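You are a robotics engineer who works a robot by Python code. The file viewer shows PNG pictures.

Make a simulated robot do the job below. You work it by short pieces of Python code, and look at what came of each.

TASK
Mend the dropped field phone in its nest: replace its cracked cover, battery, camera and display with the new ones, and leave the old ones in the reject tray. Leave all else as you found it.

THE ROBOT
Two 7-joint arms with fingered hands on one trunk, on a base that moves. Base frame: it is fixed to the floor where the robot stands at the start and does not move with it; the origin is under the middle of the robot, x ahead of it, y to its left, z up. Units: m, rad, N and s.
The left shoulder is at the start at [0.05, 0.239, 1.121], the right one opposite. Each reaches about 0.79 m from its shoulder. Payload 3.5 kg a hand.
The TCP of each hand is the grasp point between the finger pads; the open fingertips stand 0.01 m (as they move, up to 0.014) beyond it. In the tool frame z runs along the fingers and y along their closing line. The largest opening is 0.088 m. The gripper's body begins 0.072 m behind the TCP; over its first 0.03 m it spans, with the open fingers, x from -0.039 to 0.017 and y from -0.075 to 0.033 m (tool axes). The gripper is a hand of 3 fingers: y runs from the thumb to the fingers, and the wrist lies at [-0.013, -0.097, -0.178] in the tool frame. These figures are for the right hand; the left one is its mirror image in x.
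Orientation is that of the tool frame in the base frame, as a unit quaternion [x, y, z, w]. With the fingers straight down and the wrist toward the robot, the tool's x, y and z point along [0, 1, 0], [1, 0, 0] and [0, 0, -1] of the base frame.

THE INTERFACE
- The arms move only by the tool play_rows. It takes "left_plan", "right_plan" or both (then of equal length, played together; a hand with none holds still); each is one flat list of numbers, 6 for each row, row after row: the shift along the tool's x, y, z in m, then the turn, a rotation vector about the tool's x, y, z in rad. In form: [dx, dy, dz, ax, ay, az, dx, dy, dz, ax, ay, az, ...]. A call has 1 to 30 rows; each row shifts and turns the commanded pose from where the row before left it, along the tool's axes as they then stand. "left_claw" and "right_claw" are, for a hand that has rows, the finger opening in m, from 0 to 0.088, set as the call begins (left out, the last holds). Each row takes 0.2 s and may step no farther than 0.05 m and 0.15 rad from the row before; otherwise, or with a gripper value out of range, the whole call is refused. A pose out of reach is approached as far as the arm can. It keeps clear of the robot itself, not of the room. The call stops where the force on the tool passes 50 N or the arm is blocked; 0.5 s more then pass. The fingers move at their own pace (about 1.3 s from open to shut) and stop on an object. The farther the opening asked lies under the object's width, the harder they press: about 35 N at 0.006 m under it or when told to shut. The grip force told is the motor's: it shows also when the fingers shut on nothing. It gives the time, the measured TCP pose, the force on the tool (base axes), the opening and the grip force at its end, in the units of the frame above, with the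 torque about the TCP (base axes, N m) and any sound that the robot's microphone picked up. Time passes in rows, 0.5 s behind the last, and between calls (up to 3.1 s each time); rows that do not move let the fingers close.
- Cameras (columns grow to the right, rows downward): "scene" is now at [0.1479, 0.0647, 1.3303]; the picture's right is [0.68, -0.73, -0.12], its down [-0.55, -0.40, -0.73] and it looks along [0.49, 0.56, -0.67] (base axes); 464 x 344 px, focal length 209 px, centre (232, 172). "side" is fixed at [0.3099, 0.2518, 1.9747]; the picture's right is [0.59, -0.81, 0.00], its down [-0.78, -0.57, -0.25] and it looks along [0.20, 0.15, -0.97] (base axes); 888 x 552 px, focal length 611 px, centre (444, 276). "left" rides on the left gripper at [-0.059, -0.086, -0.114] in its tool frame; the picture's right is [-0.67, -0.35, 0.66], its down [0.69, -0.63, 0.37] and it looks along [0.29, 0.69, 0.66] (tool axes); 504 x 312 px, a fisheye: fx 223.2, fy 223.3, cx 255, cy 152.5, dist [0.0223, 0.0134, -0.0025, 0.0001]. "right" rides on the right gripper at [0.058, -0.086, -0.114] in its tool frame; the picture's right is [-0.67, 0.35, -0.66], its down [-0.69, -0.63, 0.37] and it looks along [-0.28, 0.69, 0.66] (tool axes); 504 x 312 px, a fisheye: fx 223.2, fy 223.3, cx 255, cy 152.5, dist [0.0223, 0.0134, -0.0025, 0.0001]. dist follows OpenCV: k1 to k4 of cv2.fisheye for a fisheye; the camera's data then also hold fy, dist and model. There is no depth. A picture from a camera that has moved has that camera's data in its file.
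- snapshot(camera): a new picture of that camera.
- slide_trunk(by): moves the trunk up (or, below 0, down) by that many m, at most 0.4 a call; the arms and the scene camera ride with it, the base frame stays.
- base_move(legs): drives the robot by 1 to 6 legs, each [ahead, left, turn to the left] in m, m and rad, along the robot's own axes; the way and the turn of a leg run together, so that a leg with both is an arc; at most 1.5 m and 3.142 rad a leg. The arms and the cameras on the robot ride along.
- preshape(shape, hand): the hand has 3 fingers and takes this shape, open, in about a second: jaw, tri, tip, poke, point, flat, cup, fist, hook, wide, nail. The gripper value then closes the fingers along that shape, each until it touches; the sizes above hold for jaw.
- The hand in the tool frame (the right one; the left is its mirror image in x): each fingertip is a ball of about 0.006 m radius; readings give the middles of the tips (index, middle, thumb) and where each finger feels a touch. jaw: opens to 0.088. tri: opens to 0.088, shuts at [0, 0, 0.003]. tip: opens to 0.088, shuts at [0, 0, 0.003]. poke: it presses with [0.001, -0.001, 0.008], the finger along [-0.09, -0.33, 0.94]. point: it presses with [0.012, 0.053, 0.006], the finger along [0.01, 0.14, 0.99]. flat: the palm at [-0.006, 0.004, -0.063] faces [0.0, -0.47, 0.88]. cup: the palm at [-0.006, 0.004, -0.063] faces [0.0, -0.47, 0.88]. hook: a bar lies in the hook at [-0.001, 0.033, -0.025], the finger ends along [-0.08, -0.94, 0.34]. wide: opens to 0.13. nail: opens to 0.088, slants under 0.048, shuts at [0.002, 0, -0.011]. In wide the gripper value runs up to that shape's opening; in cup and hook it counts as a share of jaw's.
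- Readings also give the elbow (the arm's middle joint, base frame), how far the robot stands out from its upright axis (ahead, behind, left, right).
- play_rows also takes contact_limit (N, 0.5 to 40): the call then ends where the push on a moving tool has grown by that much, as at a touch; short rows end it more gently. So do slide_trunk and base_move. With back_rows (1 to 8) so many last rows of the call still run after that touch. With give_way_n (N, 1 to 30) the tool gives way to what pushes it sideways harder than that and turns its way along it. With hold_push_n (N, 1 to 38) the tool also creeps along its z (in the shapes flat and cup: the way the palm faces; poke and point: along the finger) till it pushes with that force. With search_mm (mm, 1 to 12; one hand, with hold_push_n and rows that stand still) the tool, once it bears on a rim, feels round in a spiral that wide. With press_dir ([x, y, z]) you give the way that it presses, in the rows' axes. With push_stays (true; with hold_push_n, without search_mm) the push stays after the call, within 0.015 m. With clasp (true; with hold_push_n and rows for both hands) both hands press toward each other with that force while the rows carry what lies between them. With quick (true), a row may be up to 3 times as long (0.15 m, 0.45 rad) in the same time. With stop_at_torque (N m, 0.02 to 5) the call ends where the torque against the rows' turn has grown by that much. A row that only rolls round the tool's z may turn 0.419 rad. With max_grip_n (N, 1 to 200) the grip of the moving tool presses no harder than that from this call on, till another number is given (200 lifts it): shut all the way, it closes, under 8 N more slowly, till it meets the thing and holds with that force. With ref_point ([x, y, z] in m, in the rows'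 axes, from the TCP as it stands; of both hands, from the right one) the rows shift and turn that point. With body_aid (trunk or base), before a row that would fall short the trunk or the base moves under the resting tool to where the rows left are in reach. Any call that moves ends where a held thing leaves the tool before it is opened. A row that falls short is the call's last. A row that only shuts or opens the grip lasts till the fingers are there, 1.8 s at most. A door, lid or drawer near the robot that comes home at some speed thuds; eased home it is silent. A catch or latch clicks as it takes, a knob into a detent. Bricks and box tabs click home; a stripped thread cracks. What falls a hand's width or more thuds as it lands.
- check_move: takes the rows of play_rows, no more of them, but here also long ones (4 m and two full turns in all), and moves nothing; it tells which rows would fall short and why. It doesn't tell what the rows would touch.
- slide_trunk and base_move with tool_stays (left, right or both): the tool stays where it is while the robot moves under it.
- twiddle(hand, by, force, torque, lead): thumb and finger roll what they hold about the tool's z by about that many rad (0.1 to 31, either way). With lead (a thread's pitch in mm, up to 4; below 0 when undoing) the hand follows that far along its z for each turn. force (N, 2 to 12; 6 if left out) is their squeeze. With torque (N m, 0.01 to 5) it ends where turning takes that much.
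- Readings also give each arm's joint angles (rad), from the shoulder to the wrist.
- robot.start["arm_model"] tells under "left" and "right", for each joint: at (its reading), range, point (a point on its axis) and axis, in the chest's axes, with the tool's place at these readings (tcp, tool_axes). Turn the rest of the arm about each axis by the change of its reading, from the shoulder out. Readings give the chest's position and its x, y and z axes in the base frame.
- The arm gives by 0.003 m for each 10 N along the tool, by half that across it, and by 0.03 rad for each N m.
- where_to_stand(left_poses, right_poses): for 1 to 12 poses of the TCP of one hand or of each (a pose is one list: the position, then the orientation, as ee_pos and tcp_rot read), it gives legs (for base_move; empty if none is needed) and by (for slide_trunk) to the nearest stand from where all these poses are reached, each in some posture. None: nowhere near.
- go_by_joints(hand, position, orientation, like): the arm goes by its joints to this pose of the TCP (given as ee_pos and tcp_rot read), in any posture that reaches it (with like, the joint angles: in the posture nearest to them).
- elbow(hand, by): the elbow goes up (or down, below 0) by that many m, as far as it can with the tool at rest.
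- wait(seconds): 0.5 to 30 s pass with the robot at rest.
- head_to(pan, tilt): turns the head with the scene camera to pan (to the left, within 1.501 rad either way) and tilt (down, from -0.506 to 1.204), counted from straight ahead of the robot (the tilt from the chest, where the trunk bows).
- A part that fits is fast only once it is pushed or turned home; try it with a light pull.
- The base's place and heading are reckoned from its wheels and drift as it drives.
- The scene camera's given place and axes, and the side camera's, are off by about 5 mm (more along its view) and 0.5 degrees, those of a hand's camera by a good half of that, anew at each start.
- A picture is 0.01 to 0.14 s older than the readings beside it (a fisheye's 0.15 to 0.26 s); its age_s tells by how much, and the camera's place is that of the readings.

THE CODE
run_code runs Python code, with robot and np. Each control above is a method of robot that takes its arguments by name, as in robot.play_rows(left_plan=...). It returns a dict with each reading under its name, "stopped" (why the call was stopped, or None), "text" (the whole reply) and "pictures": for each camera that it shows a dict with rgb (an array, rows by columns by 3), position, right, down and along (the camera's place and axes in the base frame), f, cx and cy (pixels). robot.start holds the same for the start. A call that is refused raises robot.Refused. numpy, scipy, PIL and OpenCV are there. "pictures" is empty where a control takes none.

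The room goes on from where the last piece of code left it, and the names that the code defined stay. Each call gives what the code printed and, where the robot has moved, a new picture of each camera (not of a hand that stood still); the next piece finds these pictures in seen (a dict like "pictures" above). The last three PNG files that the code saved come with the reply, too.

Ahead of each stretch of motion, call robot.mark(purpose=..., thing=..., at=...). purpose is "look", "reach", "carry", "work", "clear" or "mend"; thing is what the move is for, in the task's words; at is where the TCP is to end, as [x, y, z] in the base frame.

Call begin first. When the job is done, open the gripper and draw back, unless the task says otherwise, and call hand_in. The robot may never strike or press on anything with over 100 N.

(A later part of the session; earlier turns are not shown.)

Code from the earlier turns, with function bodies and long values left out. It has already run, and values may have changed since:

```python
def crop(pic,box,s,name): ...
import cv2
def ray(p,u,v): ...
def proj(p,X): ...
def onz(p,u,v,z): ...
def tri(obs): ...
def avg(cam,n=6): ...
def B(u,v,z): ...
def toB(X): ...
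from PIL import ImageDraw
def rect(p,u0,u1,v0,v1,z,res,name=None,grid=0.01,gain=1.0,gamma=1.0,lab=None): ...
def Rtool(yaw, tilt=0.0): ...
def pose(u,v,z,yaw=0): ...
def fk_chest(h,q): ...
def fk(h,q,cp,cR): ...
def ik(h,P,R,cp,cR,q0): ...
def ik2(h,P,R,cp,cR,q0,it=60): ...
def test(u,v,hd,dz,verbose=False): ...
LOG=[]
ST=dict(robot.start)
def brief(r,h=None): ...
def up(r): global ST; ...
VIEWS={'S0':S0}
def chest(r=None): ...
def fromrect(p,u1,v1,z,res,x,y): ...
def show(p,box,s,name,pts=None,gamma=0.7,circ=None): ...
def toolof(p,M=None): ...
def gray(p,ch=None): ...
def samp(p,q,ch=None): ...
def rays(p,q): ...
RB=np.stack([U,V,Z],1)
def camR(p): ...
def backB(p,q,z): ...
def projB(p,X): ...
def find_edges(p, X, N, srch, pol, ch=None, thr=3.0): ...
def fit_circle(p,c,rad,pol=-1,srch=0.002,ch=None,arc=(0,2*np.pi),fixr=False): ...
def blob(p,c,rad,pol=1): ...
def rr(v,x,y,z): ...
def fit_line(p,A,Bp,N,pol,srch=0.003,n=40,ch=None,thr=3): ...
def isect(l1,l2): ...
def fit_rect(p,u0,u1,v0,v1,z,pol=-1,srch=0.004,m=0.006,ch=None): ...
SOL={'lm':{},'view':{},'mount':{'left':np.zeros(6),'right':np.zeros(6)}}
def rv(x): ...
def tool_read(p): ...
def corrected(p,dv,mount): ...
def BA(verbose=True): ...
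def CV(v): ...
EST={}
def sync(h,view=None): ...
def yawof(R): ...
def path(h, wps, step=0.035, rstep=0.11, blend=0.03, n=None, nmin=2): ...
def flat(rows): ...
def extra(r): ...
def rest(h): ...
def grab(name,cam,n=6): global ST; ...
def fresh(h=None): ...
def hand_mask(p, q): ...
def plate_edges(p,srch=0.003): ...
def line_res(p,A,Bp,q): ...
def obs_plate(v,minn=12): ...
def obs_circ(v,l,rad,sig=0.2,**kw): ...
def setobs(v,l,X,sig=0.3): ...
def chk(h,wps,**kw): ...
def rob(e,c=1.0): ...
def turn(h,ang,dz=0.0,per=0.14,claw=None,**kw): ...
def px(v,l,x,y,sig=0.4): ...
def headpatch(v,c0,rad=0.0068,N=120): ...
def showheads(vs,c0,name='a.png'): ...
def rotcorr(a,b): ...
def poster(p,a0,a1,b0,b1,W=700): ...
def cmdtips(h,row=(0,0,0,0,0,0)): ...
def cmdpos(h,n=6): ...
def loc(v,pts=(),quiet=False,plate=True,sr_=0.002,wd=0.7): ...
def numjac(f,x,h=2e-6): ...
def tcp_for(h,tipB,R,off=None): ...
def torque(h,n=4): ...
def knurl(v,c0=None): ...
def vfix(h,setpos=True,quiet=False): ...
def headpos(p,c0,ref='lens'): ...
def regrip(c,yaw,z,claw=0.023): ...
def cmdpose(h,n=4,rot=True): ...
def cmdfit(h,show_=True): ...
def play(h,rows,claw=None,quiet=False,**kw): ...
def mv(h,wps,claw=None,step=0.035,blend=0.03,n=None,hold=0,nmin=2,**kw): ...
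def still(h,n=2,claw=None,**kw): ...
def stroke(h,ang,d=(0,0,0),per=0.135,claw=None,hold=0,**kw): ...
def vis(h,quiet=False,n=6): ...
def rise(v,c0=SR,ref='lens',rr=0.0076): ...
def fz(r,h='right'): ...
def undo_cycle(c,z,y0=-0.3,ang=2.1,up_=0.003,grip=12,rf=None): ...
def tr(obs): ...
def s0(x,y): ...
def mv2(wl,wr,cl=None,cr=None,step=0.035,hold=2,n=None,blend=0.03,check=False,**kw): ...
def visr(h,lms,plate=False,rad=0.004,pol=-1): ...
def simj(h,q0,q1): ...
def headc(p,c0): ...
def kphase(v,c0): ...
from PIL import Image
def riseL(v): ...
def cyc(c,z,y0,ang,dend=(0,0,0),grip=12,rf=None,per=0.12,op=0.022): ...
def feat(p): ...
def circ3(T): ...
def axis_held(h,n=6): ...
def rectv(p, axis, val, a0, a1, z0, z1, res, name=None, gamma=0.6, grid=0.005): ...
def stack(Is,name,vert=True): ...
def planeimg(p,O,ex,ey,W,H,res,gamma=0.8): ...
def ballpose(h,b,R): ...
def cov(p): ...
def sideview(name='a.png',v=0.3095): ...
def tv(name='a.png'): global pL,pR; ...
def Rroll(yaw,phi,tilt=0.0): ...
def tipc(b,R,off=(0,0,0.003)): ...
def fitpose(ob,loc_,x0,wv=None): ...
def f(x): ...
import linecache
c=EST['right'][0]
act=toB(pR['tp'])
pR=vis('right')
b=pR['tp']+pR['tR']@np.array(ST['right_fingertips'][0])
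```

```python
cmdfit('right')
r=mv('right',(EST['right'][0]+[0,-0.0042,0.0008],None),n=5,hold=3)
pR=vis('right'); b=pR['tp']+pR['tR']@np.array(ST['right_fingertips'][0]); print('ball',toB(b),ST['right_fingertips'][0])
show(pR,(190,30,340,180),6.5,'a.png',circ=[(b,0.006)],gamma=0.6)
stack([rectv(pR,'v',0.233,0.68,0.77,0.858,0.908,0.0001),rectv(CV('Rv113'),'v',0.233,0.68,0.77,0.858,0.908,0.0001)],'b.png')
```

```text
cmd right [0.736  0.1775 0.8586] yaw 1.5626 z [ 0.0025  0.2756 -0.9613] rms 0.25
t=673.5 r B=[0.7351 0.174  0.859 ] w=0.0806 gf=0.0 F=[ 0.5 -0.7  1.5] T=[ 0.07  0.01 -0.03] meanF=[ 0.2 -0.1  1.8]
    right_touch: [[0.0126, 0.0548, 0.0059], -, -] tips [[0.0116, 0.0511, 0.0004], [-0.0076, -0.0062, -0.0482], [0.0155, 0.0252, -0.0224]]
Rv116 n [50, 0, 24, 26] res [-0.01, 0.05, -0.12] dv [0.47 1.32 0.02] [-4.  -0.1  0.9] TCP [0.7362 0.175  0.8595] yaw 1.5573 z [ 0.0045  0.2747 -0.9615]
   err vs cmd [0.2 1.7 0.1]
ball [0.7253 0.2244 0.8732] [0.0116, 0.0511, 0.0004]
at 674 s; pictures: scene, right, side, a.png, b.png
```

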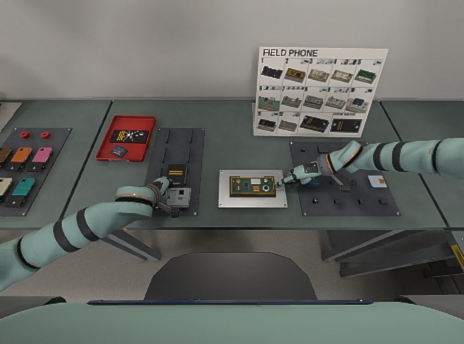

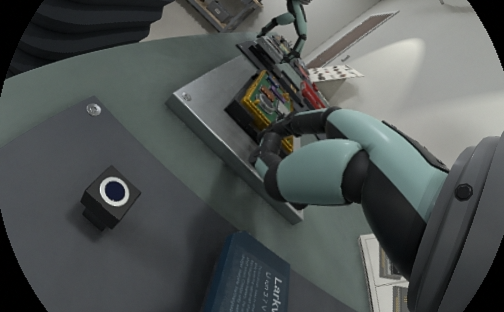

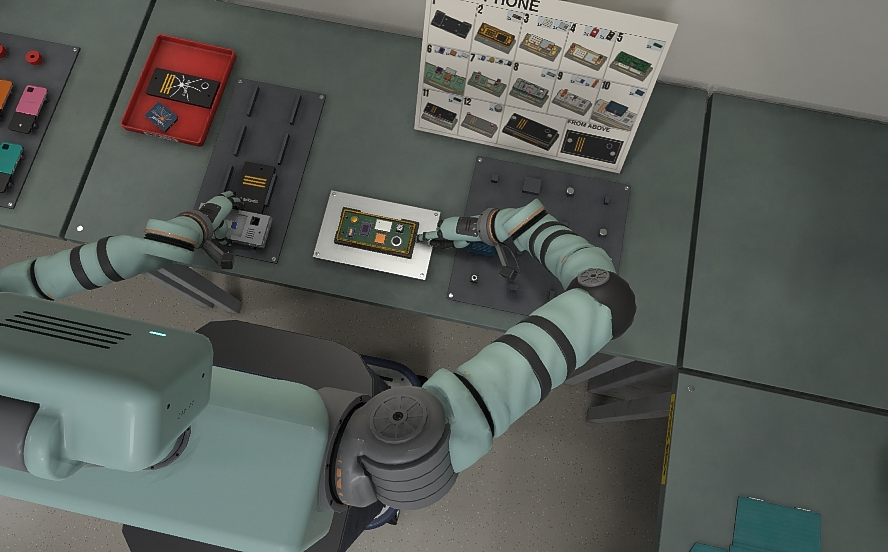

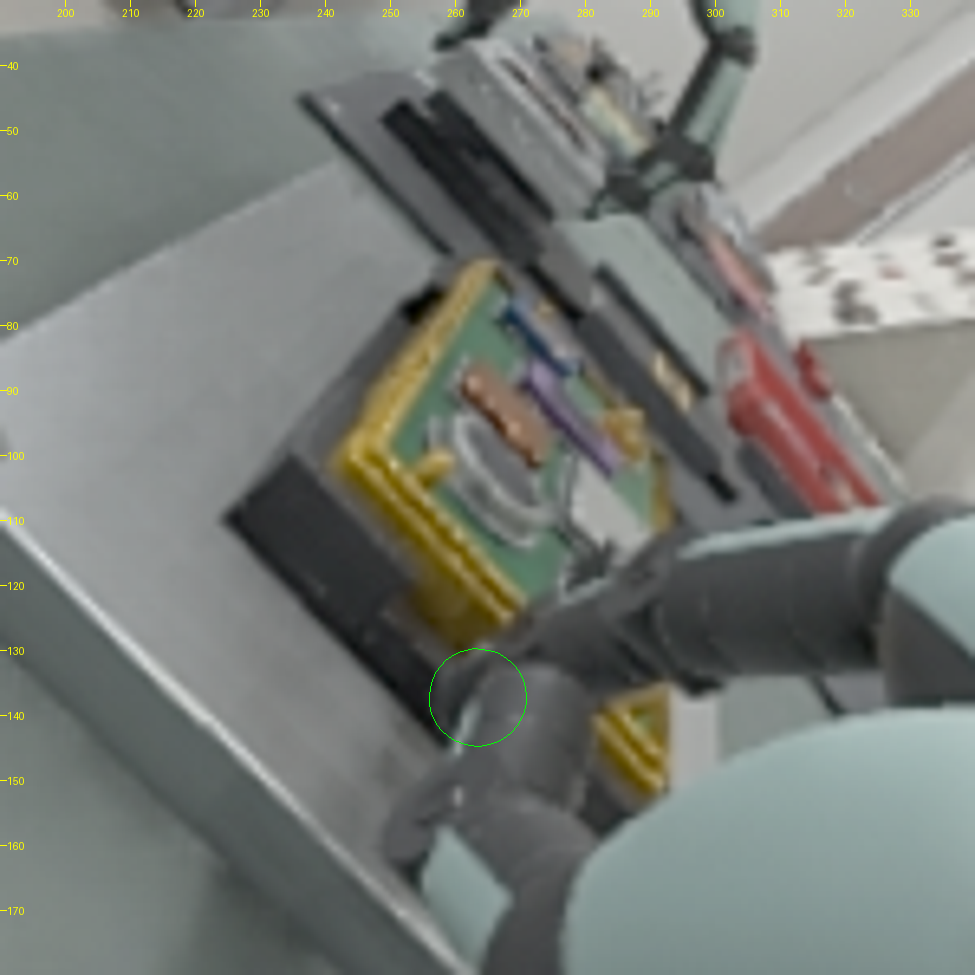

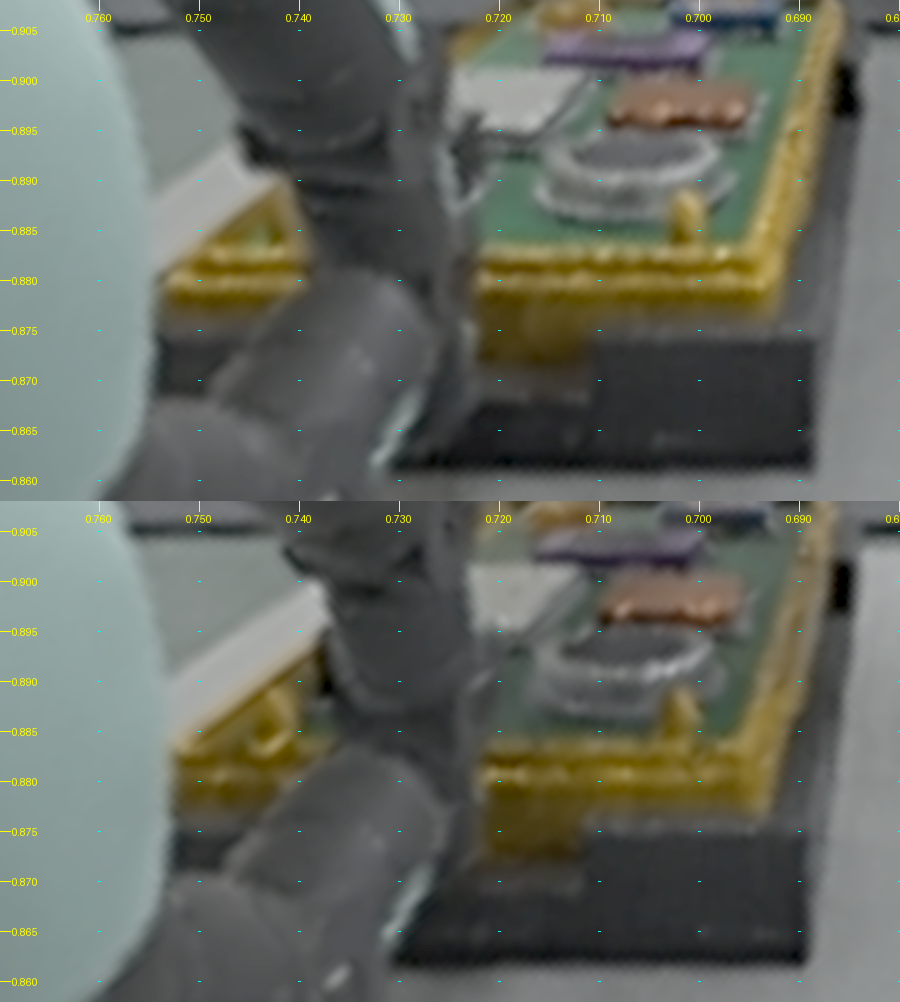

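```python
robot.mark(purpose='carry',thing='mid-frame',at=list(map(float,B(0.679,0.567,0.875))))
cmdfit('left')
r=mv('left',((0.679,0.567,0.872),None),n=6,contact_limit=2.5,hold=1)
grab('Lm2','left'); 
rect(CV('Lm2'),0.62,0.76,0.48,0.66,0.8676+0.0135,0.0002,'a.png',gamma=0.6)
```

```text
cmd left [0.679  0.5669 0.8861] yaw -0.0076 z [-0.0002 -0.     -1.    ] rms 0.25
t=675.3 l B=[0.6792 0.5668 0.8744] w=0.0541 gf=16.2 F=[ 0.5 -0.4  1.3] T=[0.   0.08 0.  ]
    left_touch: [[-0.0046, 0.0327, 0.0026], [0.0093, 0.0315, 0.0023], [-0.0003, -0.0309, 0.0019]] tips [[-0.0049, 0.0354, 0.0036], [0.0092, 0.0352, 0.0034], [0.0, -0.0342, 0.0012]]
  > stopped in row 6 (left hand): the force on the tool changed by as much as was asked; the commanded pose now lies on the row's line, as far along as the tool got
 cmd left [0.6791 0.5671 0.8743] yaw -0.0075 z [-0.0003 -0.0001 -1.    ] rms 0.23
at 675 s; pictures: scene, right, left, side, a.png
```

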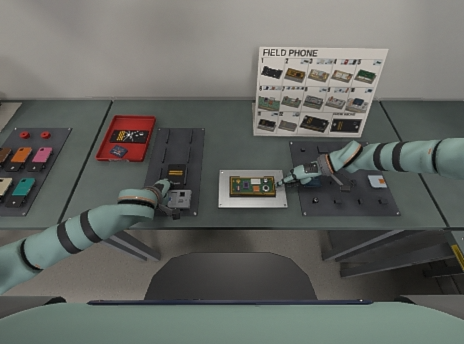

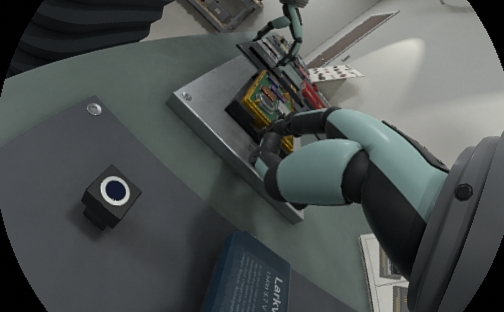

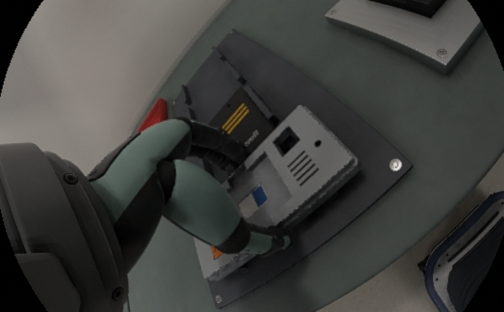

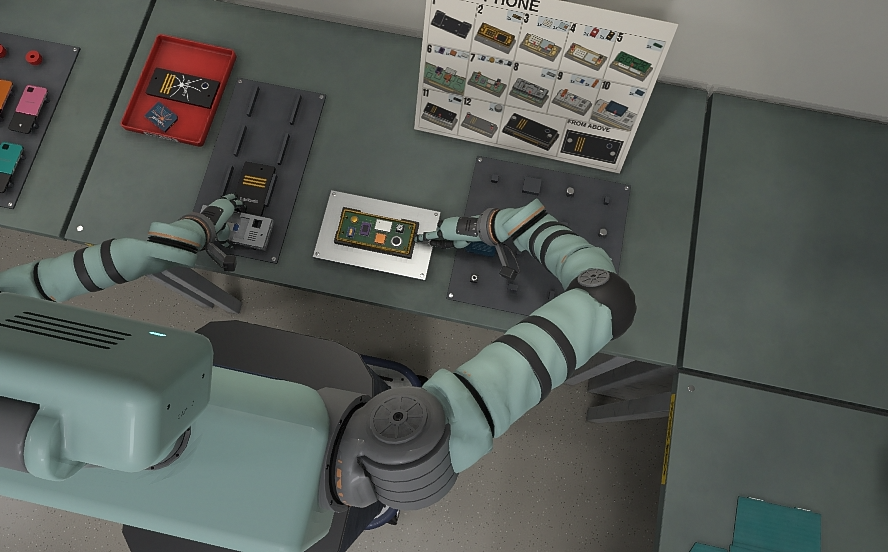

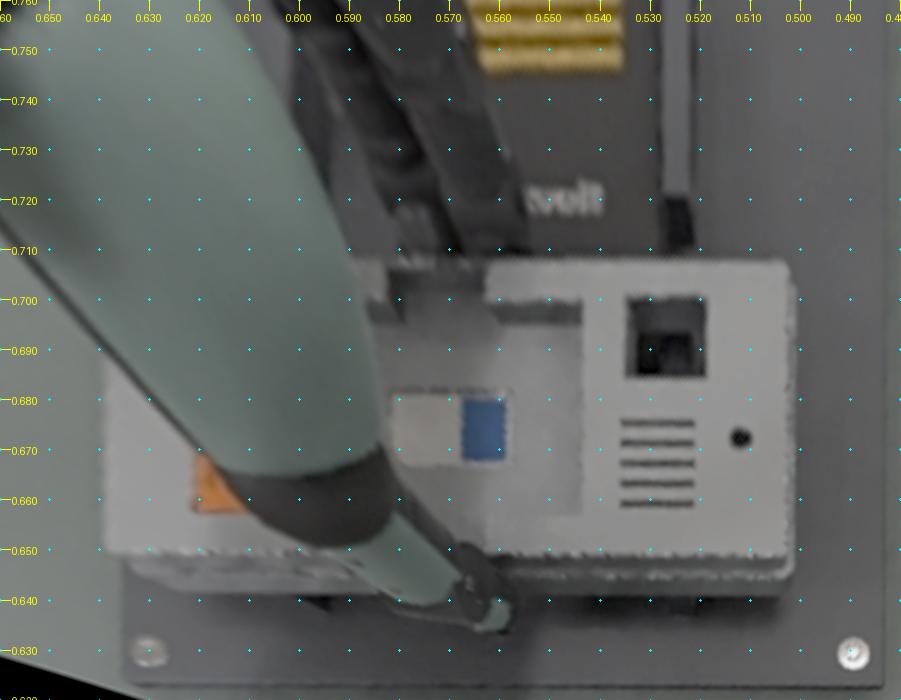

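```python
FRAME_AT=(EST['left'][0].copy(),EST['left'][1].copy())
robot.mark(purpose='clear',thing='mid-frame',at=list(map(float,B(0.685,0.55,0.925))))
r=mv('left',(EST['left'][0]+[0,0,0.0004],None),n=1,hold=1,claw=0.073); cmdfit('left')
c=EST['left'][0]
r=mv('left',[((c[0],c[1],0.905),None),((0.70,0.46,0.93),None)],step=0.04,hold=2)
grab('Lq1','left',8); pq=loc('Lq1')
robot.mark(purpose='reach',thing='old camera',at=list(map(float,B(0.7387,0.258,0.89))))
r=up(robot.preshape(shape='tip',hand='left')); cmdfit('left')
r=mv('left',((0.728,0.335,0.925),None),claw=0.03,step=0.04,hold=4)
pL=vis('left',n=12)
show(pL,(200,20,440,260),4.3,'a.png',gamma=0.65)
rect(pL,0.68,0.77,0.22,0.385,0.881,0.00015,'b.png',gamma=0.65)
show(pq,(290,0,470,150),5.5,'c.png',gamma=0.65)
```

```text
t=677.0 l B=[0.6792 0.5667 0.8743] w=0.0734 gf=0.1 F=[ 0.2 -0.1 -0.1] T=[ 0.04 -0.03 -0.03]
 cmd left [0.6791 0.5672 0.8746] yaw -0.0077 z [-0.0005  0.0002 -1.    ] rms 0.23
t=679.0 l B=[0.7019 0.4606 0.9291] w=0.0734 gf=0.1 F=[ 1.3 -0.2  0. ] T=[-0.01 -0.02  0.  ] meanF=[ 0.2 -0.1  0.4]
Lq1 n [36, 49, 14, 50] res [-0.04, 0.04, -0.05, 0.02] dv [ 0.81 -0.62 -0.86] [-0.4  1.6 -1.8] TCP [0.7024 0.4588 0.9281] yaw -0.0116 z [-0.0057  0.0005 -1.    ]
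 cmd left [0.7    0.4596 0.93  ] yaw -0.0077 z [-0.0002  0.0001 -1.    ] rms 0.25
t=682.2 l B=[0.7278 0.3359 0.9227] w=0.0288 gf=0.2 F=[ 0.5 -0.6  0.5] T=[-0.01  0.    0.02] meanF=[ 0.  -0.3 -0.1]
Lv117 n [44, 34, 50, 13] res [-0.05, 0.06, -0.09, 0.1] dv [ 1.89 -0.54  0.22] [ 0.7  2.7 -0.7] TCP [0.7294 0.3343 0.9243] yaw -0.0111 z [-0.0067  0.0026 -1.    ]
   err vs cmd [ 1.4 -0.7 -0.7]
at 682 s; pictures: scene, left, side, a.png, b.png, c.png
```

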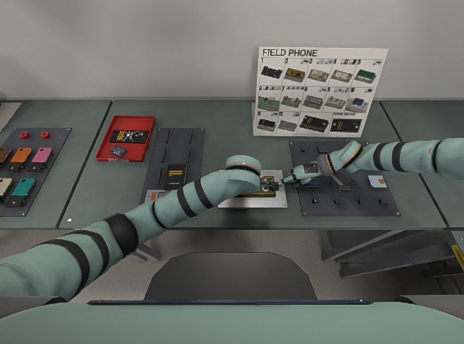

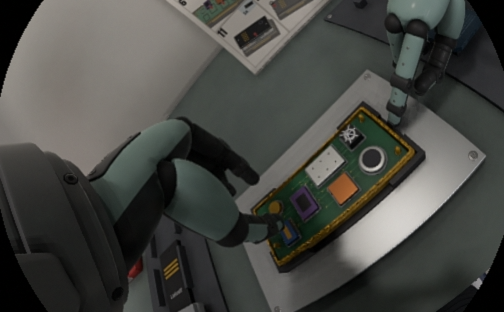

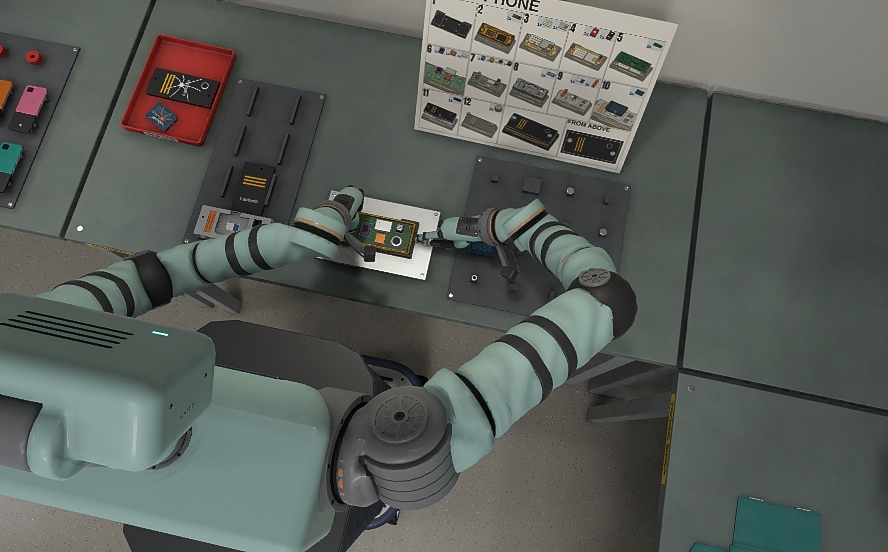

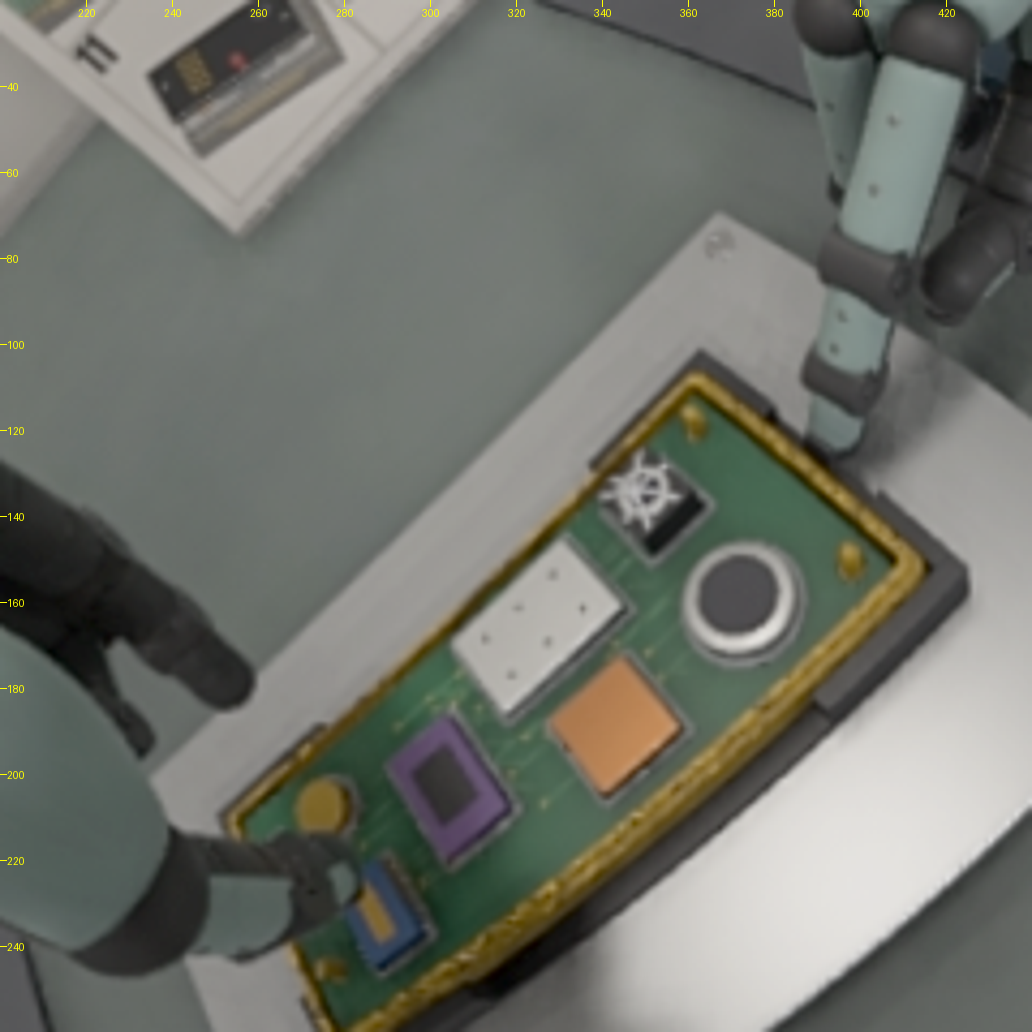

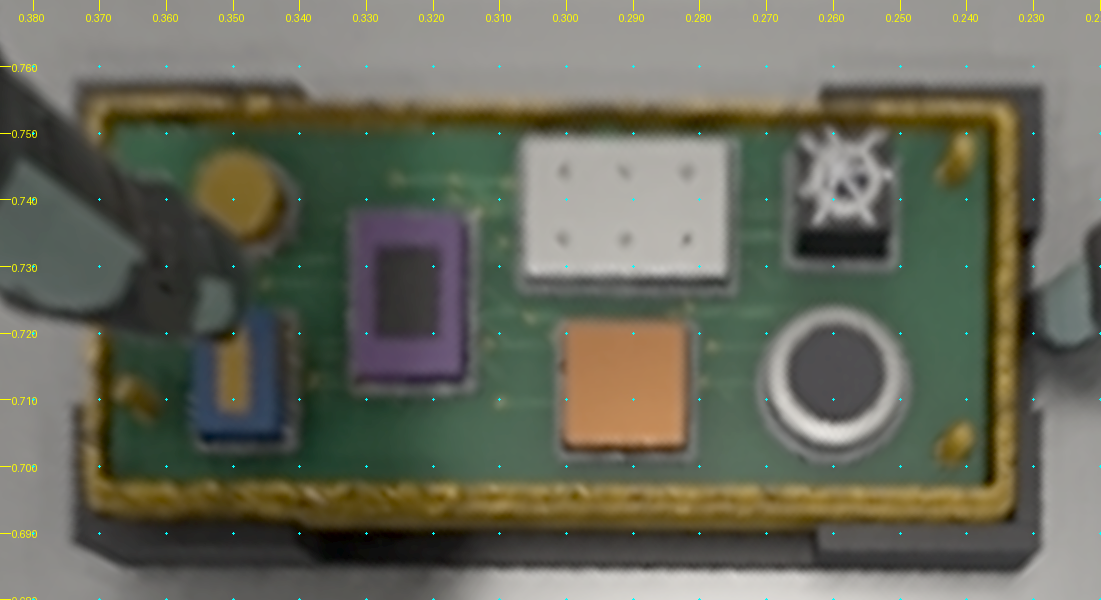

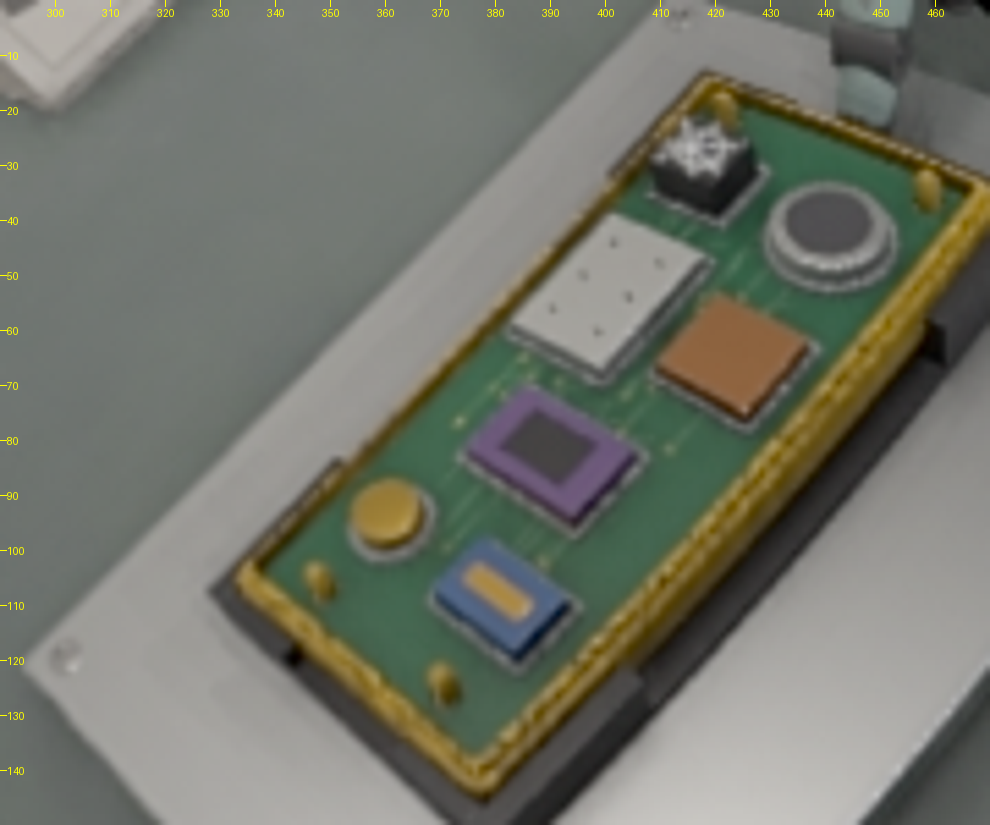

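```python
def patch(p,u0,u1,v0,v1,z,res=0.0002):
    return np.asarray(rect(p,u0,u1,v0,v1,z,res,grid=0)).astype(float)
def sweep(ps,box,zs):
    sc=[]
    for z in zs:
        A=[patch(p,*box,z) for p in ps]; A=[cv2.GaussianBlur(a,(0,0),2.5) for a in A]
        A=[(a-a.mean((0,1)))/np.sqrt(((a-a.mean((0,1)))**2).sum()) for a in A]
        sc.append(np.mean([(A[i]*A[j]).sum() for i in range(len(A)) for j in range(i)]))
    k=int(np.argmax(sc)); return round(float(zs[k]),4),round(float(sc[k]),2)
zs=np.arange(0.874,0.895,0.0002)
P1,P2=CV('Lv117'),CV('Lq1')
for n,box in dict(cam=(0.733,0.745,0.252,0.264),speaker=(0.705,0.721,0.252,0.268),shield=(0.730,0.746,0.279,0.303),orange=(0.702,0.722,0.281,0.301),purple=(0.716,0.735,0.316,0.331),blue=(0.705,0.720,0.344,0.355),traces=(0.739,0.748,0.310,0.328),traces2=(0.703,0.711,0.304,0.336),lipN=(0.692,0.699,0.27,0.33),pegNR=(0.699,0.708,0.238,0.246)).items():
    print(n,sweep([P1,P2],box,zs))
Is=[rectv(P1,'u',0.7315,0.235,0.31,0.872,0.897,0.00007,grid=0.002),rectv(P2,'u',0.7315,0.235,0.31,0.872,0.897,0.00007,grid=0.002)]
stack(Is,'a.png')
stack([rectv(CV('Rv116'),'v',0.2505,0.69,0.76,0.872,0.897,0.00007,grid=0.002),rectv(P2,'v',0.2645,0.69,0.76,0.872,0.897,0.00007,grid=0.002)],'b.png')
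```

```text
cam (0.8888, 0.91)
speaker (0.8842, 0.92)
shield (0.8878, 0.91)
orange (0.8834, 0.86)
purple (0.8842, 0.93)
blue (0.8846, 0.85)
traces (0.8934, 0.69)
traces2 (0.8812, 0.35)
lipN (0.874, 0.85)
pegNR (0.8834, 0.75)
at 682 s; pictures: a.png, b.png
```

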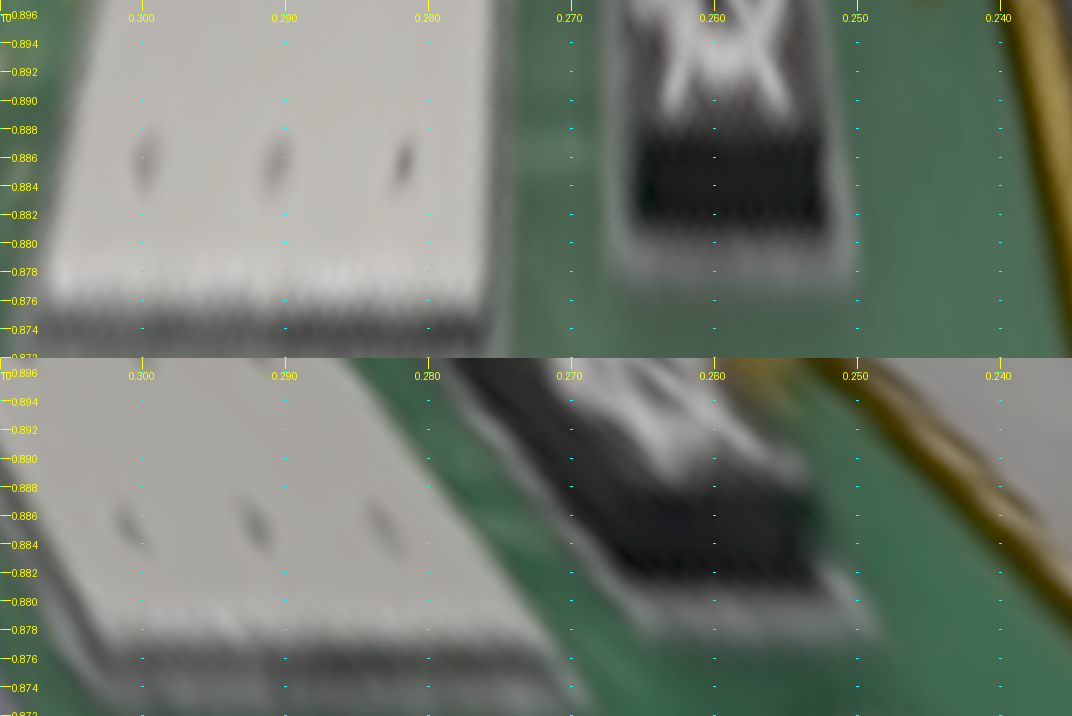

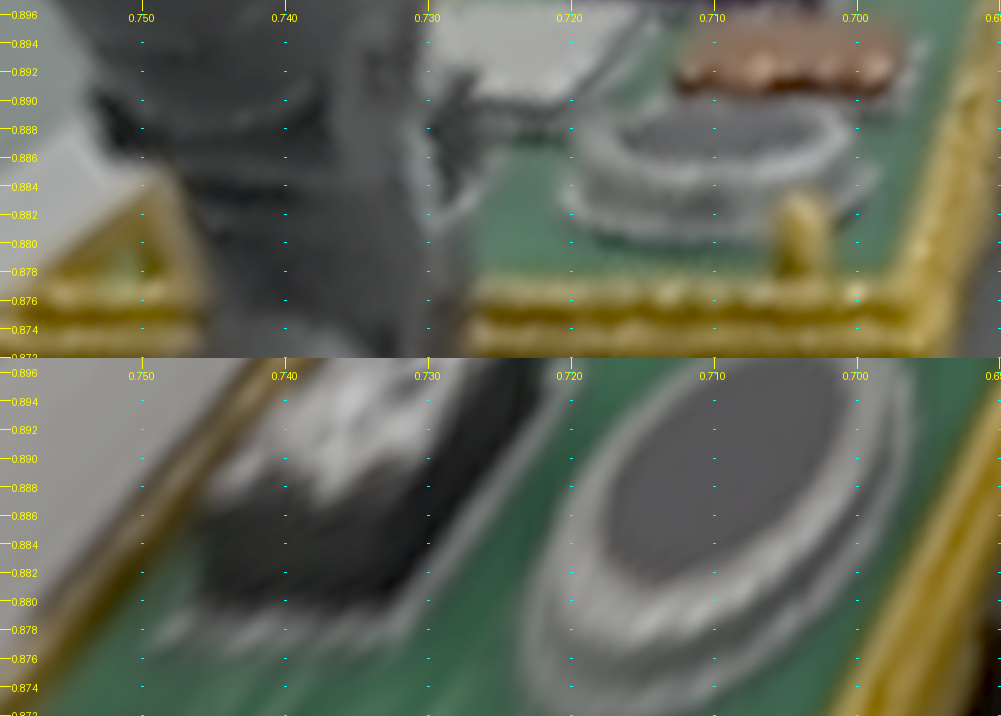

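```python
O=np.array([0.945,0.285,0.852]); ex=np.array([0,-1.,0]); t=1.05; ey=np.array([np.cos(t),0,np.sin(t)])
# rank views by pixel scale on the poster's top row
cands=[]
for v in VIEWS:
    try:
        p=CV(v)
    except Exception as e: continue
    X=O+0.20*ex+0.235*ey
    q=projB(p,np.array([X,X+0.01*ex,X+0.01*ey]))
    h,w=p['rgb'].shape[:2]
    if 30<q[0,0]<w-30 and 10<q[0,1]<h-10:
        a=abs(np.cross(q[1]-q[0],q[2]-q[0])); cands.append((round(float(np.sqrt(a)),1),v,np.round(q[0])))
cands.sort(key=lambda x:-x[0]); print(cands[:25])
for l in LOG:
    if 545<l['time_s']<597 and l.get('left_touch') is not None:
        print('%.0f'%l['time_s'],l['left_shape'],l['left_grip_width'],l['left_gripper_force'],np.round(toB(l['left_wrist_force']),0),'tips',l['left_fingertips'][0],l['left_fingertips'][2],'touch',l['left_touch'])
```

```text
[(5.8, 'S0', array([532.,  42.])), (5.8, 'S5', array([532.,  42.])), (5.8, 'S6', array([532.,  42.])), (5.8, 'S7', array([532.,  42.])), (5.8, 'S8', array([532.,  42.])), (5.8, 'S9', array([532.,  42.])), (5.8, 'Sx1', array([536.,  41.])), (5.8, 'Sx2', array([532.,  42.])), (5.8, 'Sm1', array([532.,  42.])), (5.8, 'Sm2', array([532.,  42.])), (4.6, 'Rp', array([464., 175.])), (4.5, 'Rs', array([453., 146.])), (4.4, 'R2', array([397.,  97.])), (4.4, 'Ra', array([377.,  18.])), (4.4, 'Rb', array([385.,  13.])), (4.4, 'Rg', array([443., 117.])), (4.4, 'Rh', array([442., 118.])), (4.4, 'Rj', array([440., 120.])), (4.4, 'Rk', array([440., 120.])), (4.4, 'Rl', array([440., 119.])), (4.4, 'Rm', array([443., 118.])), (4.4, 'Rn', array([443., 118.])), (4.4, 'Ro', array([443., 118.])), (4.4, 'Rv15', array([396.,  29.])), (4.4, 'Rv16', array([396.,  30.]))]
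555 nail 0.0405 0.0 [ 1. -0.  4.] tips [-0.0007, 0.0261, -0.0109] [-0.0004, -0.0271, -0.0112] touch [[-0.0031, 0.0294, -0.0053], None, [0.0001, -0.0273, -0.0051]]
557 nail 0.0371 5.4 [0. 1. 7.] tips [-0.0007, 0.024, -0.0108] [-0.0015, -0.0251, -0.0119] touch [[0.0012, 0.023, -0.005], None, [0.0009, -0.0235, -0.0049]]
558 nail 0.0371 5.8 [-0.  1.  8.] tips [-0.0007, 0.024, -0.0108] [-0.0015, -0.0251, -0.0119] touch [[0.0015, 0.0239, -0.0054], None, [0.0008, -0.0227, -0.0051]]
559 nail 0.0367 10.6 [1. 1. 9.] tips [-0.0007, 0.024, -0.0108] [-0.0015, -0.0251, -0.0119] touch [[0.0021, 0.0236, -0.0052], None, [0.0017, -0.0225, -0.0049]]
560 nail 0.0367 10.5 [ 1. -0. -1.] tips [-0.0016, 0.0252, -0.01] [-0.0014, -0.0248, -0.0114] touch [[0.003, 0.0205, -0.0046], None, [0.0021, -0.0208, -0.0052]]
562 nail 0.0368 10.9 [2. 1. 1.] tips [-0.0016, 0.0252, -0.01] [-0.0014, -0.0248, -0.0114] touch [[0.0029, 0.022, -0.0049], None, [0.0023, -0.0213, -0.0044]]
564 nail 0.0367 11.2 [5. 2. 0.] tips [-0.0016, 0.0252, -0.01] [-0.0014, -0.0248, -0.0114] touch [[0.0028, 0.0222, -0.0055], None, [0.0024, -0.0207, -0.0051]]
566 nail 0.0367 10.6 [ 3. -1.  1.] tips [-0.0016, 0.0252, -0.01] [-0.0014, -0.0248, -0.0114] touch [[0.0032, 0.0215, -0.0054], None, [0.0011, -0.0209, -0.0049]]
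568 nail 0.0368 11.3 [3. 4. 1.] tips [-0.0012, 0.0249, -0.0108] [-0.0014, -0.0248, -0.0114] touch [[0.0033, 0.022, -0.0051], None, [0.0035, -0.0198, -0.0051]]
569 nail 0.0344 20.0 [-0.  4.  6.] tips [-0.0012, 0.0249, -0.0108] [-0.0013, -0.0237, -0.0115] touch [[0.0033, 0.0218, -0.0052], None, [0.0012, -0.0194, -0.0051]]
577 tip 0.0291 0.1 [-1. -1.  1.] tips [-0.0002, 0.0222, 0.0038] [0.0001, -0.0216, 0.0027] touch [None, None, [-0.0003, -0.0219, 0.0092]]
579 tip 0.0308 0.0 [0. 1. 6.] tips [0.0003, 0.0215, 0.0025] [-0.0004, -0.0224, 0.0015] touch [[0.0001, 0.0198, 0.0078], None, [-0.0006, -0.0218, 0.0083]]
580 tip 0.0266 7.4 [1. 1. 5.] tips [0.0, 0.0187, 0.0041] [-0.0002, -0.0199, 0.0022] touch [[0.0016, 0.0198, 0.0089], None, [0.0032, -0.022, 0.0094]]
582 tip 0.0266 7.3 [1. 1. 6.] tips [0.0, 0.0187, 0.0041] [0.0, -0.0211, 0.0016] touch [[0.0017, 0.0203, 0.0089], None, [0.0036, -0.0221, 0.0086]]
583 tip 0.0269 6.5 [ 1.  2. 12.] tips [-0.0009, 0.0197, 0.0029] [-0.0014, -0.0198, 0.0026] touch [[0.003, 0.0194, 0.0087], None, [0.0032, -0.021, 0.0087]]
584 tip 0.0228 20.0 [ 3. -2. 11.] tips [-0.0009, 0.0197, 0.0029] [0.0013, -0.0194, 0.0023] touch [[0.0034, 0.0203, 0.0095], None, [0.0062, -0.0222, 0.009]]
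588 tip 0.0298 0.0 [1. 1. 1.] tips [-0.0015, 0.0208, 0.0031] [-0.0004, -0.0219, 0.0027] touch [None, None, [0.0026, -0.0219, 0.0073]]
590 tip 0.0308 0.0 [-0.  2.  4.] tips [-0.0015, 0.0208, 0.0031] [-0.0008, -0.0222, 0.0028] touch [[0.0019, 0.0201, 0.008], None, [0.0023, -0.0216, 0.009]]
591 tip 0.0253 7.1 [1. 0. 4.] tips [-0.0001, 0.0193, 0.0039] [-0.0001, -0.0199, 0.0026] touch [[0.0045, 0.0195, 0.009], None, [0.0034, -0.0215, 0.0093]]
592 tip 0.0259 7.3 [ 2. -2.  8.] tips [-0.0001, 0.0193, 0.0039] [-0.0001, -0.0199, 0.0026] touch [[0.003, 0.0197, 0.0087], None, [0.0043, -0.0211, 0.0086]]
593 tip 0.0212 27.8 [ 0. -1.  8.] tips [-0.001, 0.0188, 0.0043] [-0.0001, -0.0199, 0.0026] touch [[0.0032, 0.0203, 0.0083], None, [0.0039, -0.0226, 0.0088]]
593 tip 0.0208 27.5 [-0. -1. -1.] tips [-0.001, 0.0188, 0.0043] [-0.0001, -0.0199, 0.0026] touch [[0.0029, 0.0195, 0.0088], None, [0.0046, -0.0222, 0.0091]]
594 tip 0.0201 28.2 [-2. -2. -6.] tips [0.0, 0.02, 0.0041] [-0.0001, -0.0199, 0.0026] touch [[0.0043, 0.0188, 0.0088], None, [0.005, -0.0227, 0.0091]]
595 tip 0.0203 16.8 [-0. -2. -0.] tips [0.0, 0.02, 0.0041] [-0.0001, -0.0199, 0.0026] touch [[0.0047, 0.0194, 0.0083], None, [0.0043, -0.0221, 0.0084]]
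596 tip 0.0246 6.7 [-1.  0. -0.] tips [0.0, 0.02, 0.0041] [0.0, -0.0203, 0.0019] touch [[0.0044, 0.0205, 0.0089], None, [0.0042, -0.021, 0.0084]]
at 682 s; pictures: none, as the robot has not moved
```

```python
grab('Sp','side',25); SOL['view']['Sp']=SOL['view']['S0']
im=VIEWS['Sp']['rgb']
def big(im,box,s,g=0.8):
    I=Image.fromarray((255*(im/255.)**g).astype(np.uint8)).crop(box); return I.resize((int(I.width*s),int(I.height*s)),Image.LANCZOS)
big(im,(465,5,570,70),12).save('a.png'); big(im,(555,15,670,90),11).save('b.png'); big(im,(420,0,520,110),9).save('c.png')
print([c for c in cands if c[1][0]=='L'][:10])
```

```text
[(3.7, 'La', array([ 80., 154.])), (3.6, 'Lb', array([ 61., 145.])), (3.6, 'Lc', array([ 60., 146.])), (3.6, 'Ld', array([ 61., 146.])), (3.6, 'Le', array([ 61., 144.])), (3.2, 'L0', array([152.,  36.])), (2.4, 'Lf', array([100., 103.]))]
at 682 s; pictures: a.png, b.png, c.png
```

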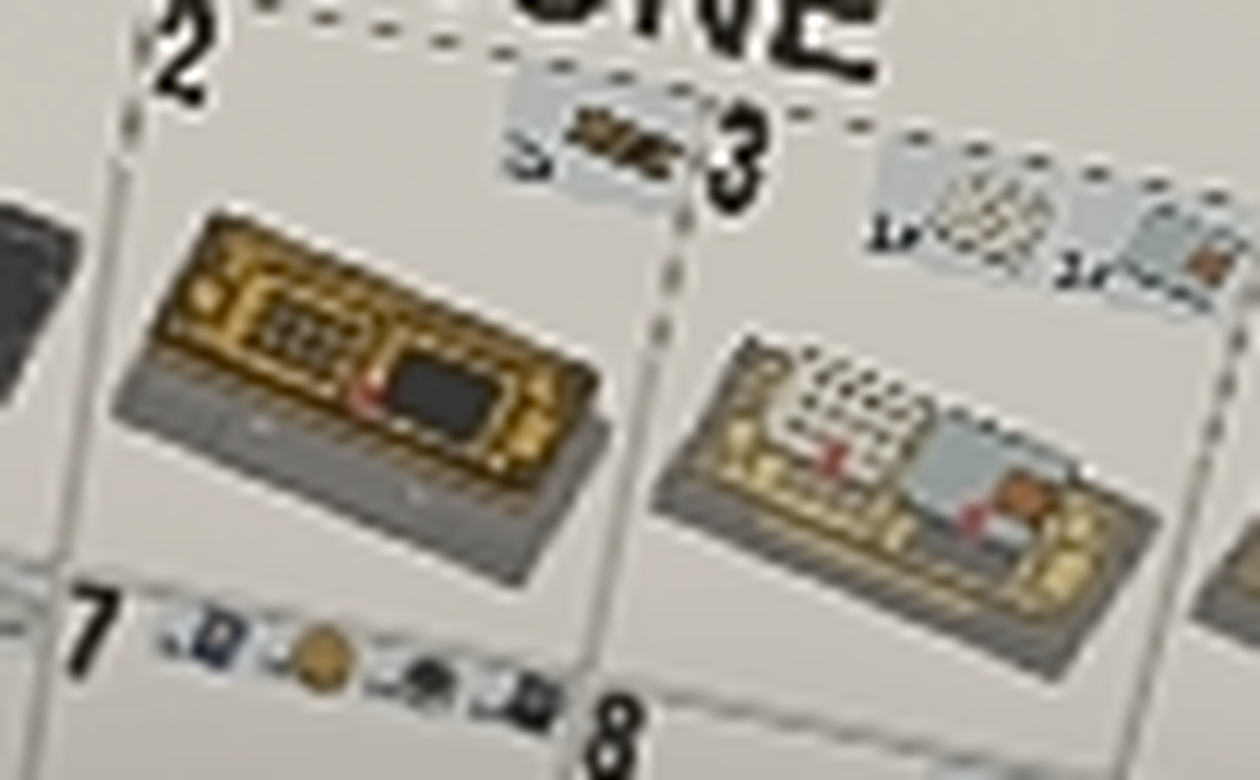

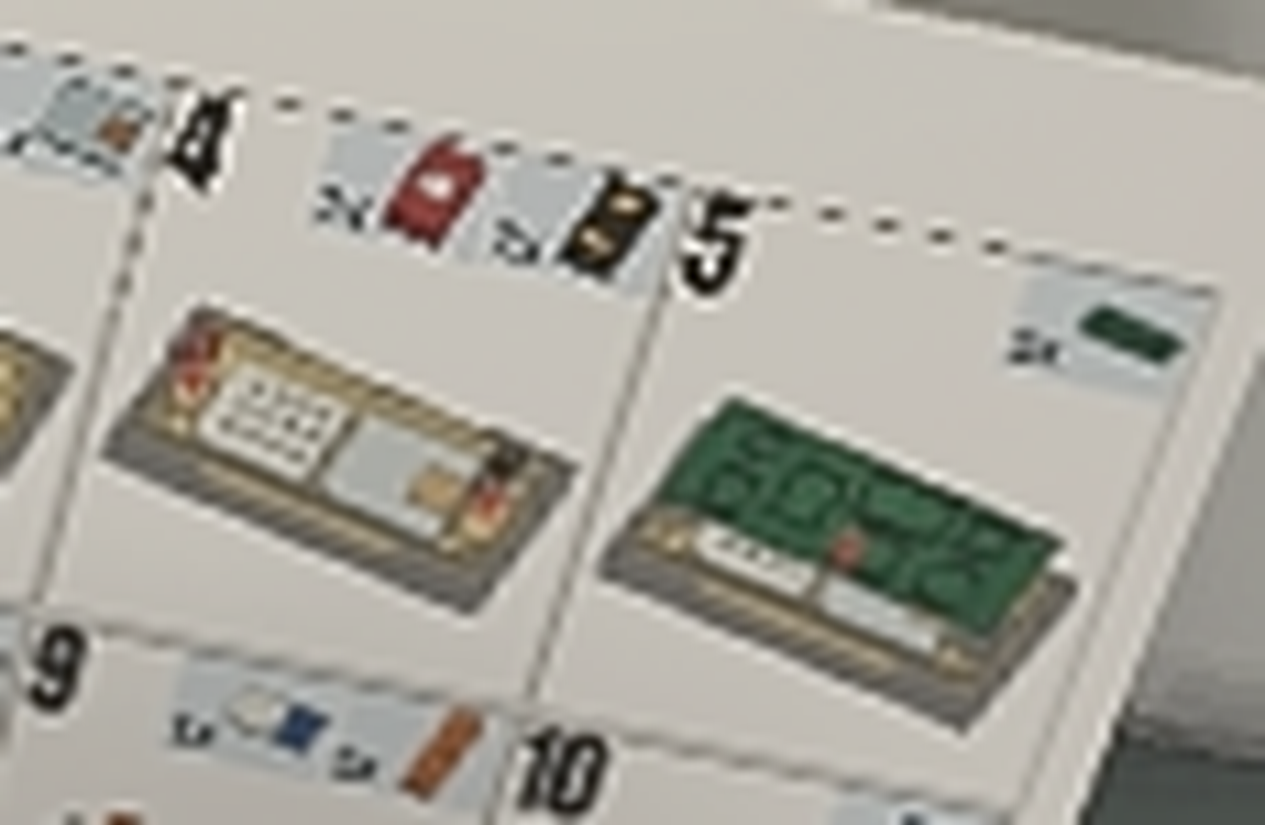

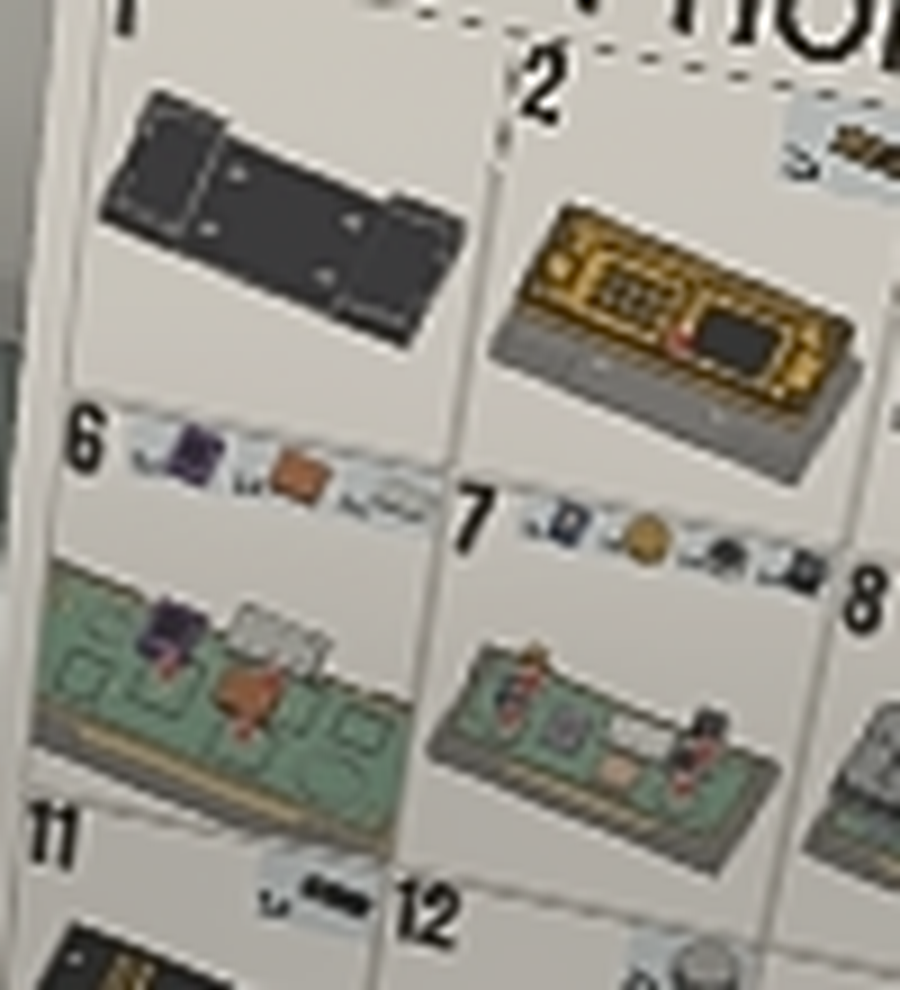

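```python
for l in LOG:
    h=[x for x in l['text'].split('\n') if 'heard' in x]
    if h: print('%.0f'%l['time_s'],h)
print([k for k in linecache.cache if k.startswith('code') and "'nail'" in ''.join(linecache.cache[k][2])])
Is=[]
for vr,vl in (('Rv64','Lv63'),('Rv66','Lv65')):
    pr,pl=CV(vr),CV(vl)
    T=[toB(pl['tp']+pl['tR']@t) for t in VIEWS[vl]['tips'][[0,2]]]; print(T,VIEWS[vl]['w'])
    z0=T[0][2]-0.015
    I=rectv(pr,'v',T[0][1],0.665,0.785,z0,z0+0.05,0.0001,gamma=0.5); d=ImageDraw.Draw(I)
    for X in T:
        x=(0.785-X[0])/0.0001; y=(z0+0.05-X[2])/0.0001; d.ellipse([x-60,y-60,x+60,y+60],outline=(255,0,0))
    Is.append(I)
stack(Is,'a.png')
show(CV('Lv63'),(200,130,320,280),7,'b.png',gamma=0.5)
```

```text
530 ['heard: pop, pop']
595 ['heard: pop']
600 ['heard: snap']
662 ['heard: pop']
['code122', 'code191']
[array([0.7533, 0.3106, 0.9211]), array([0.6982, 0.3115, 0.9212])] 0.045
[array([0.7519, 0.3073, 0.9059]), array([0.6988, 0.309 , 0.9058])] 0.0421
at 682 s; pictures: a.png, b.png
```

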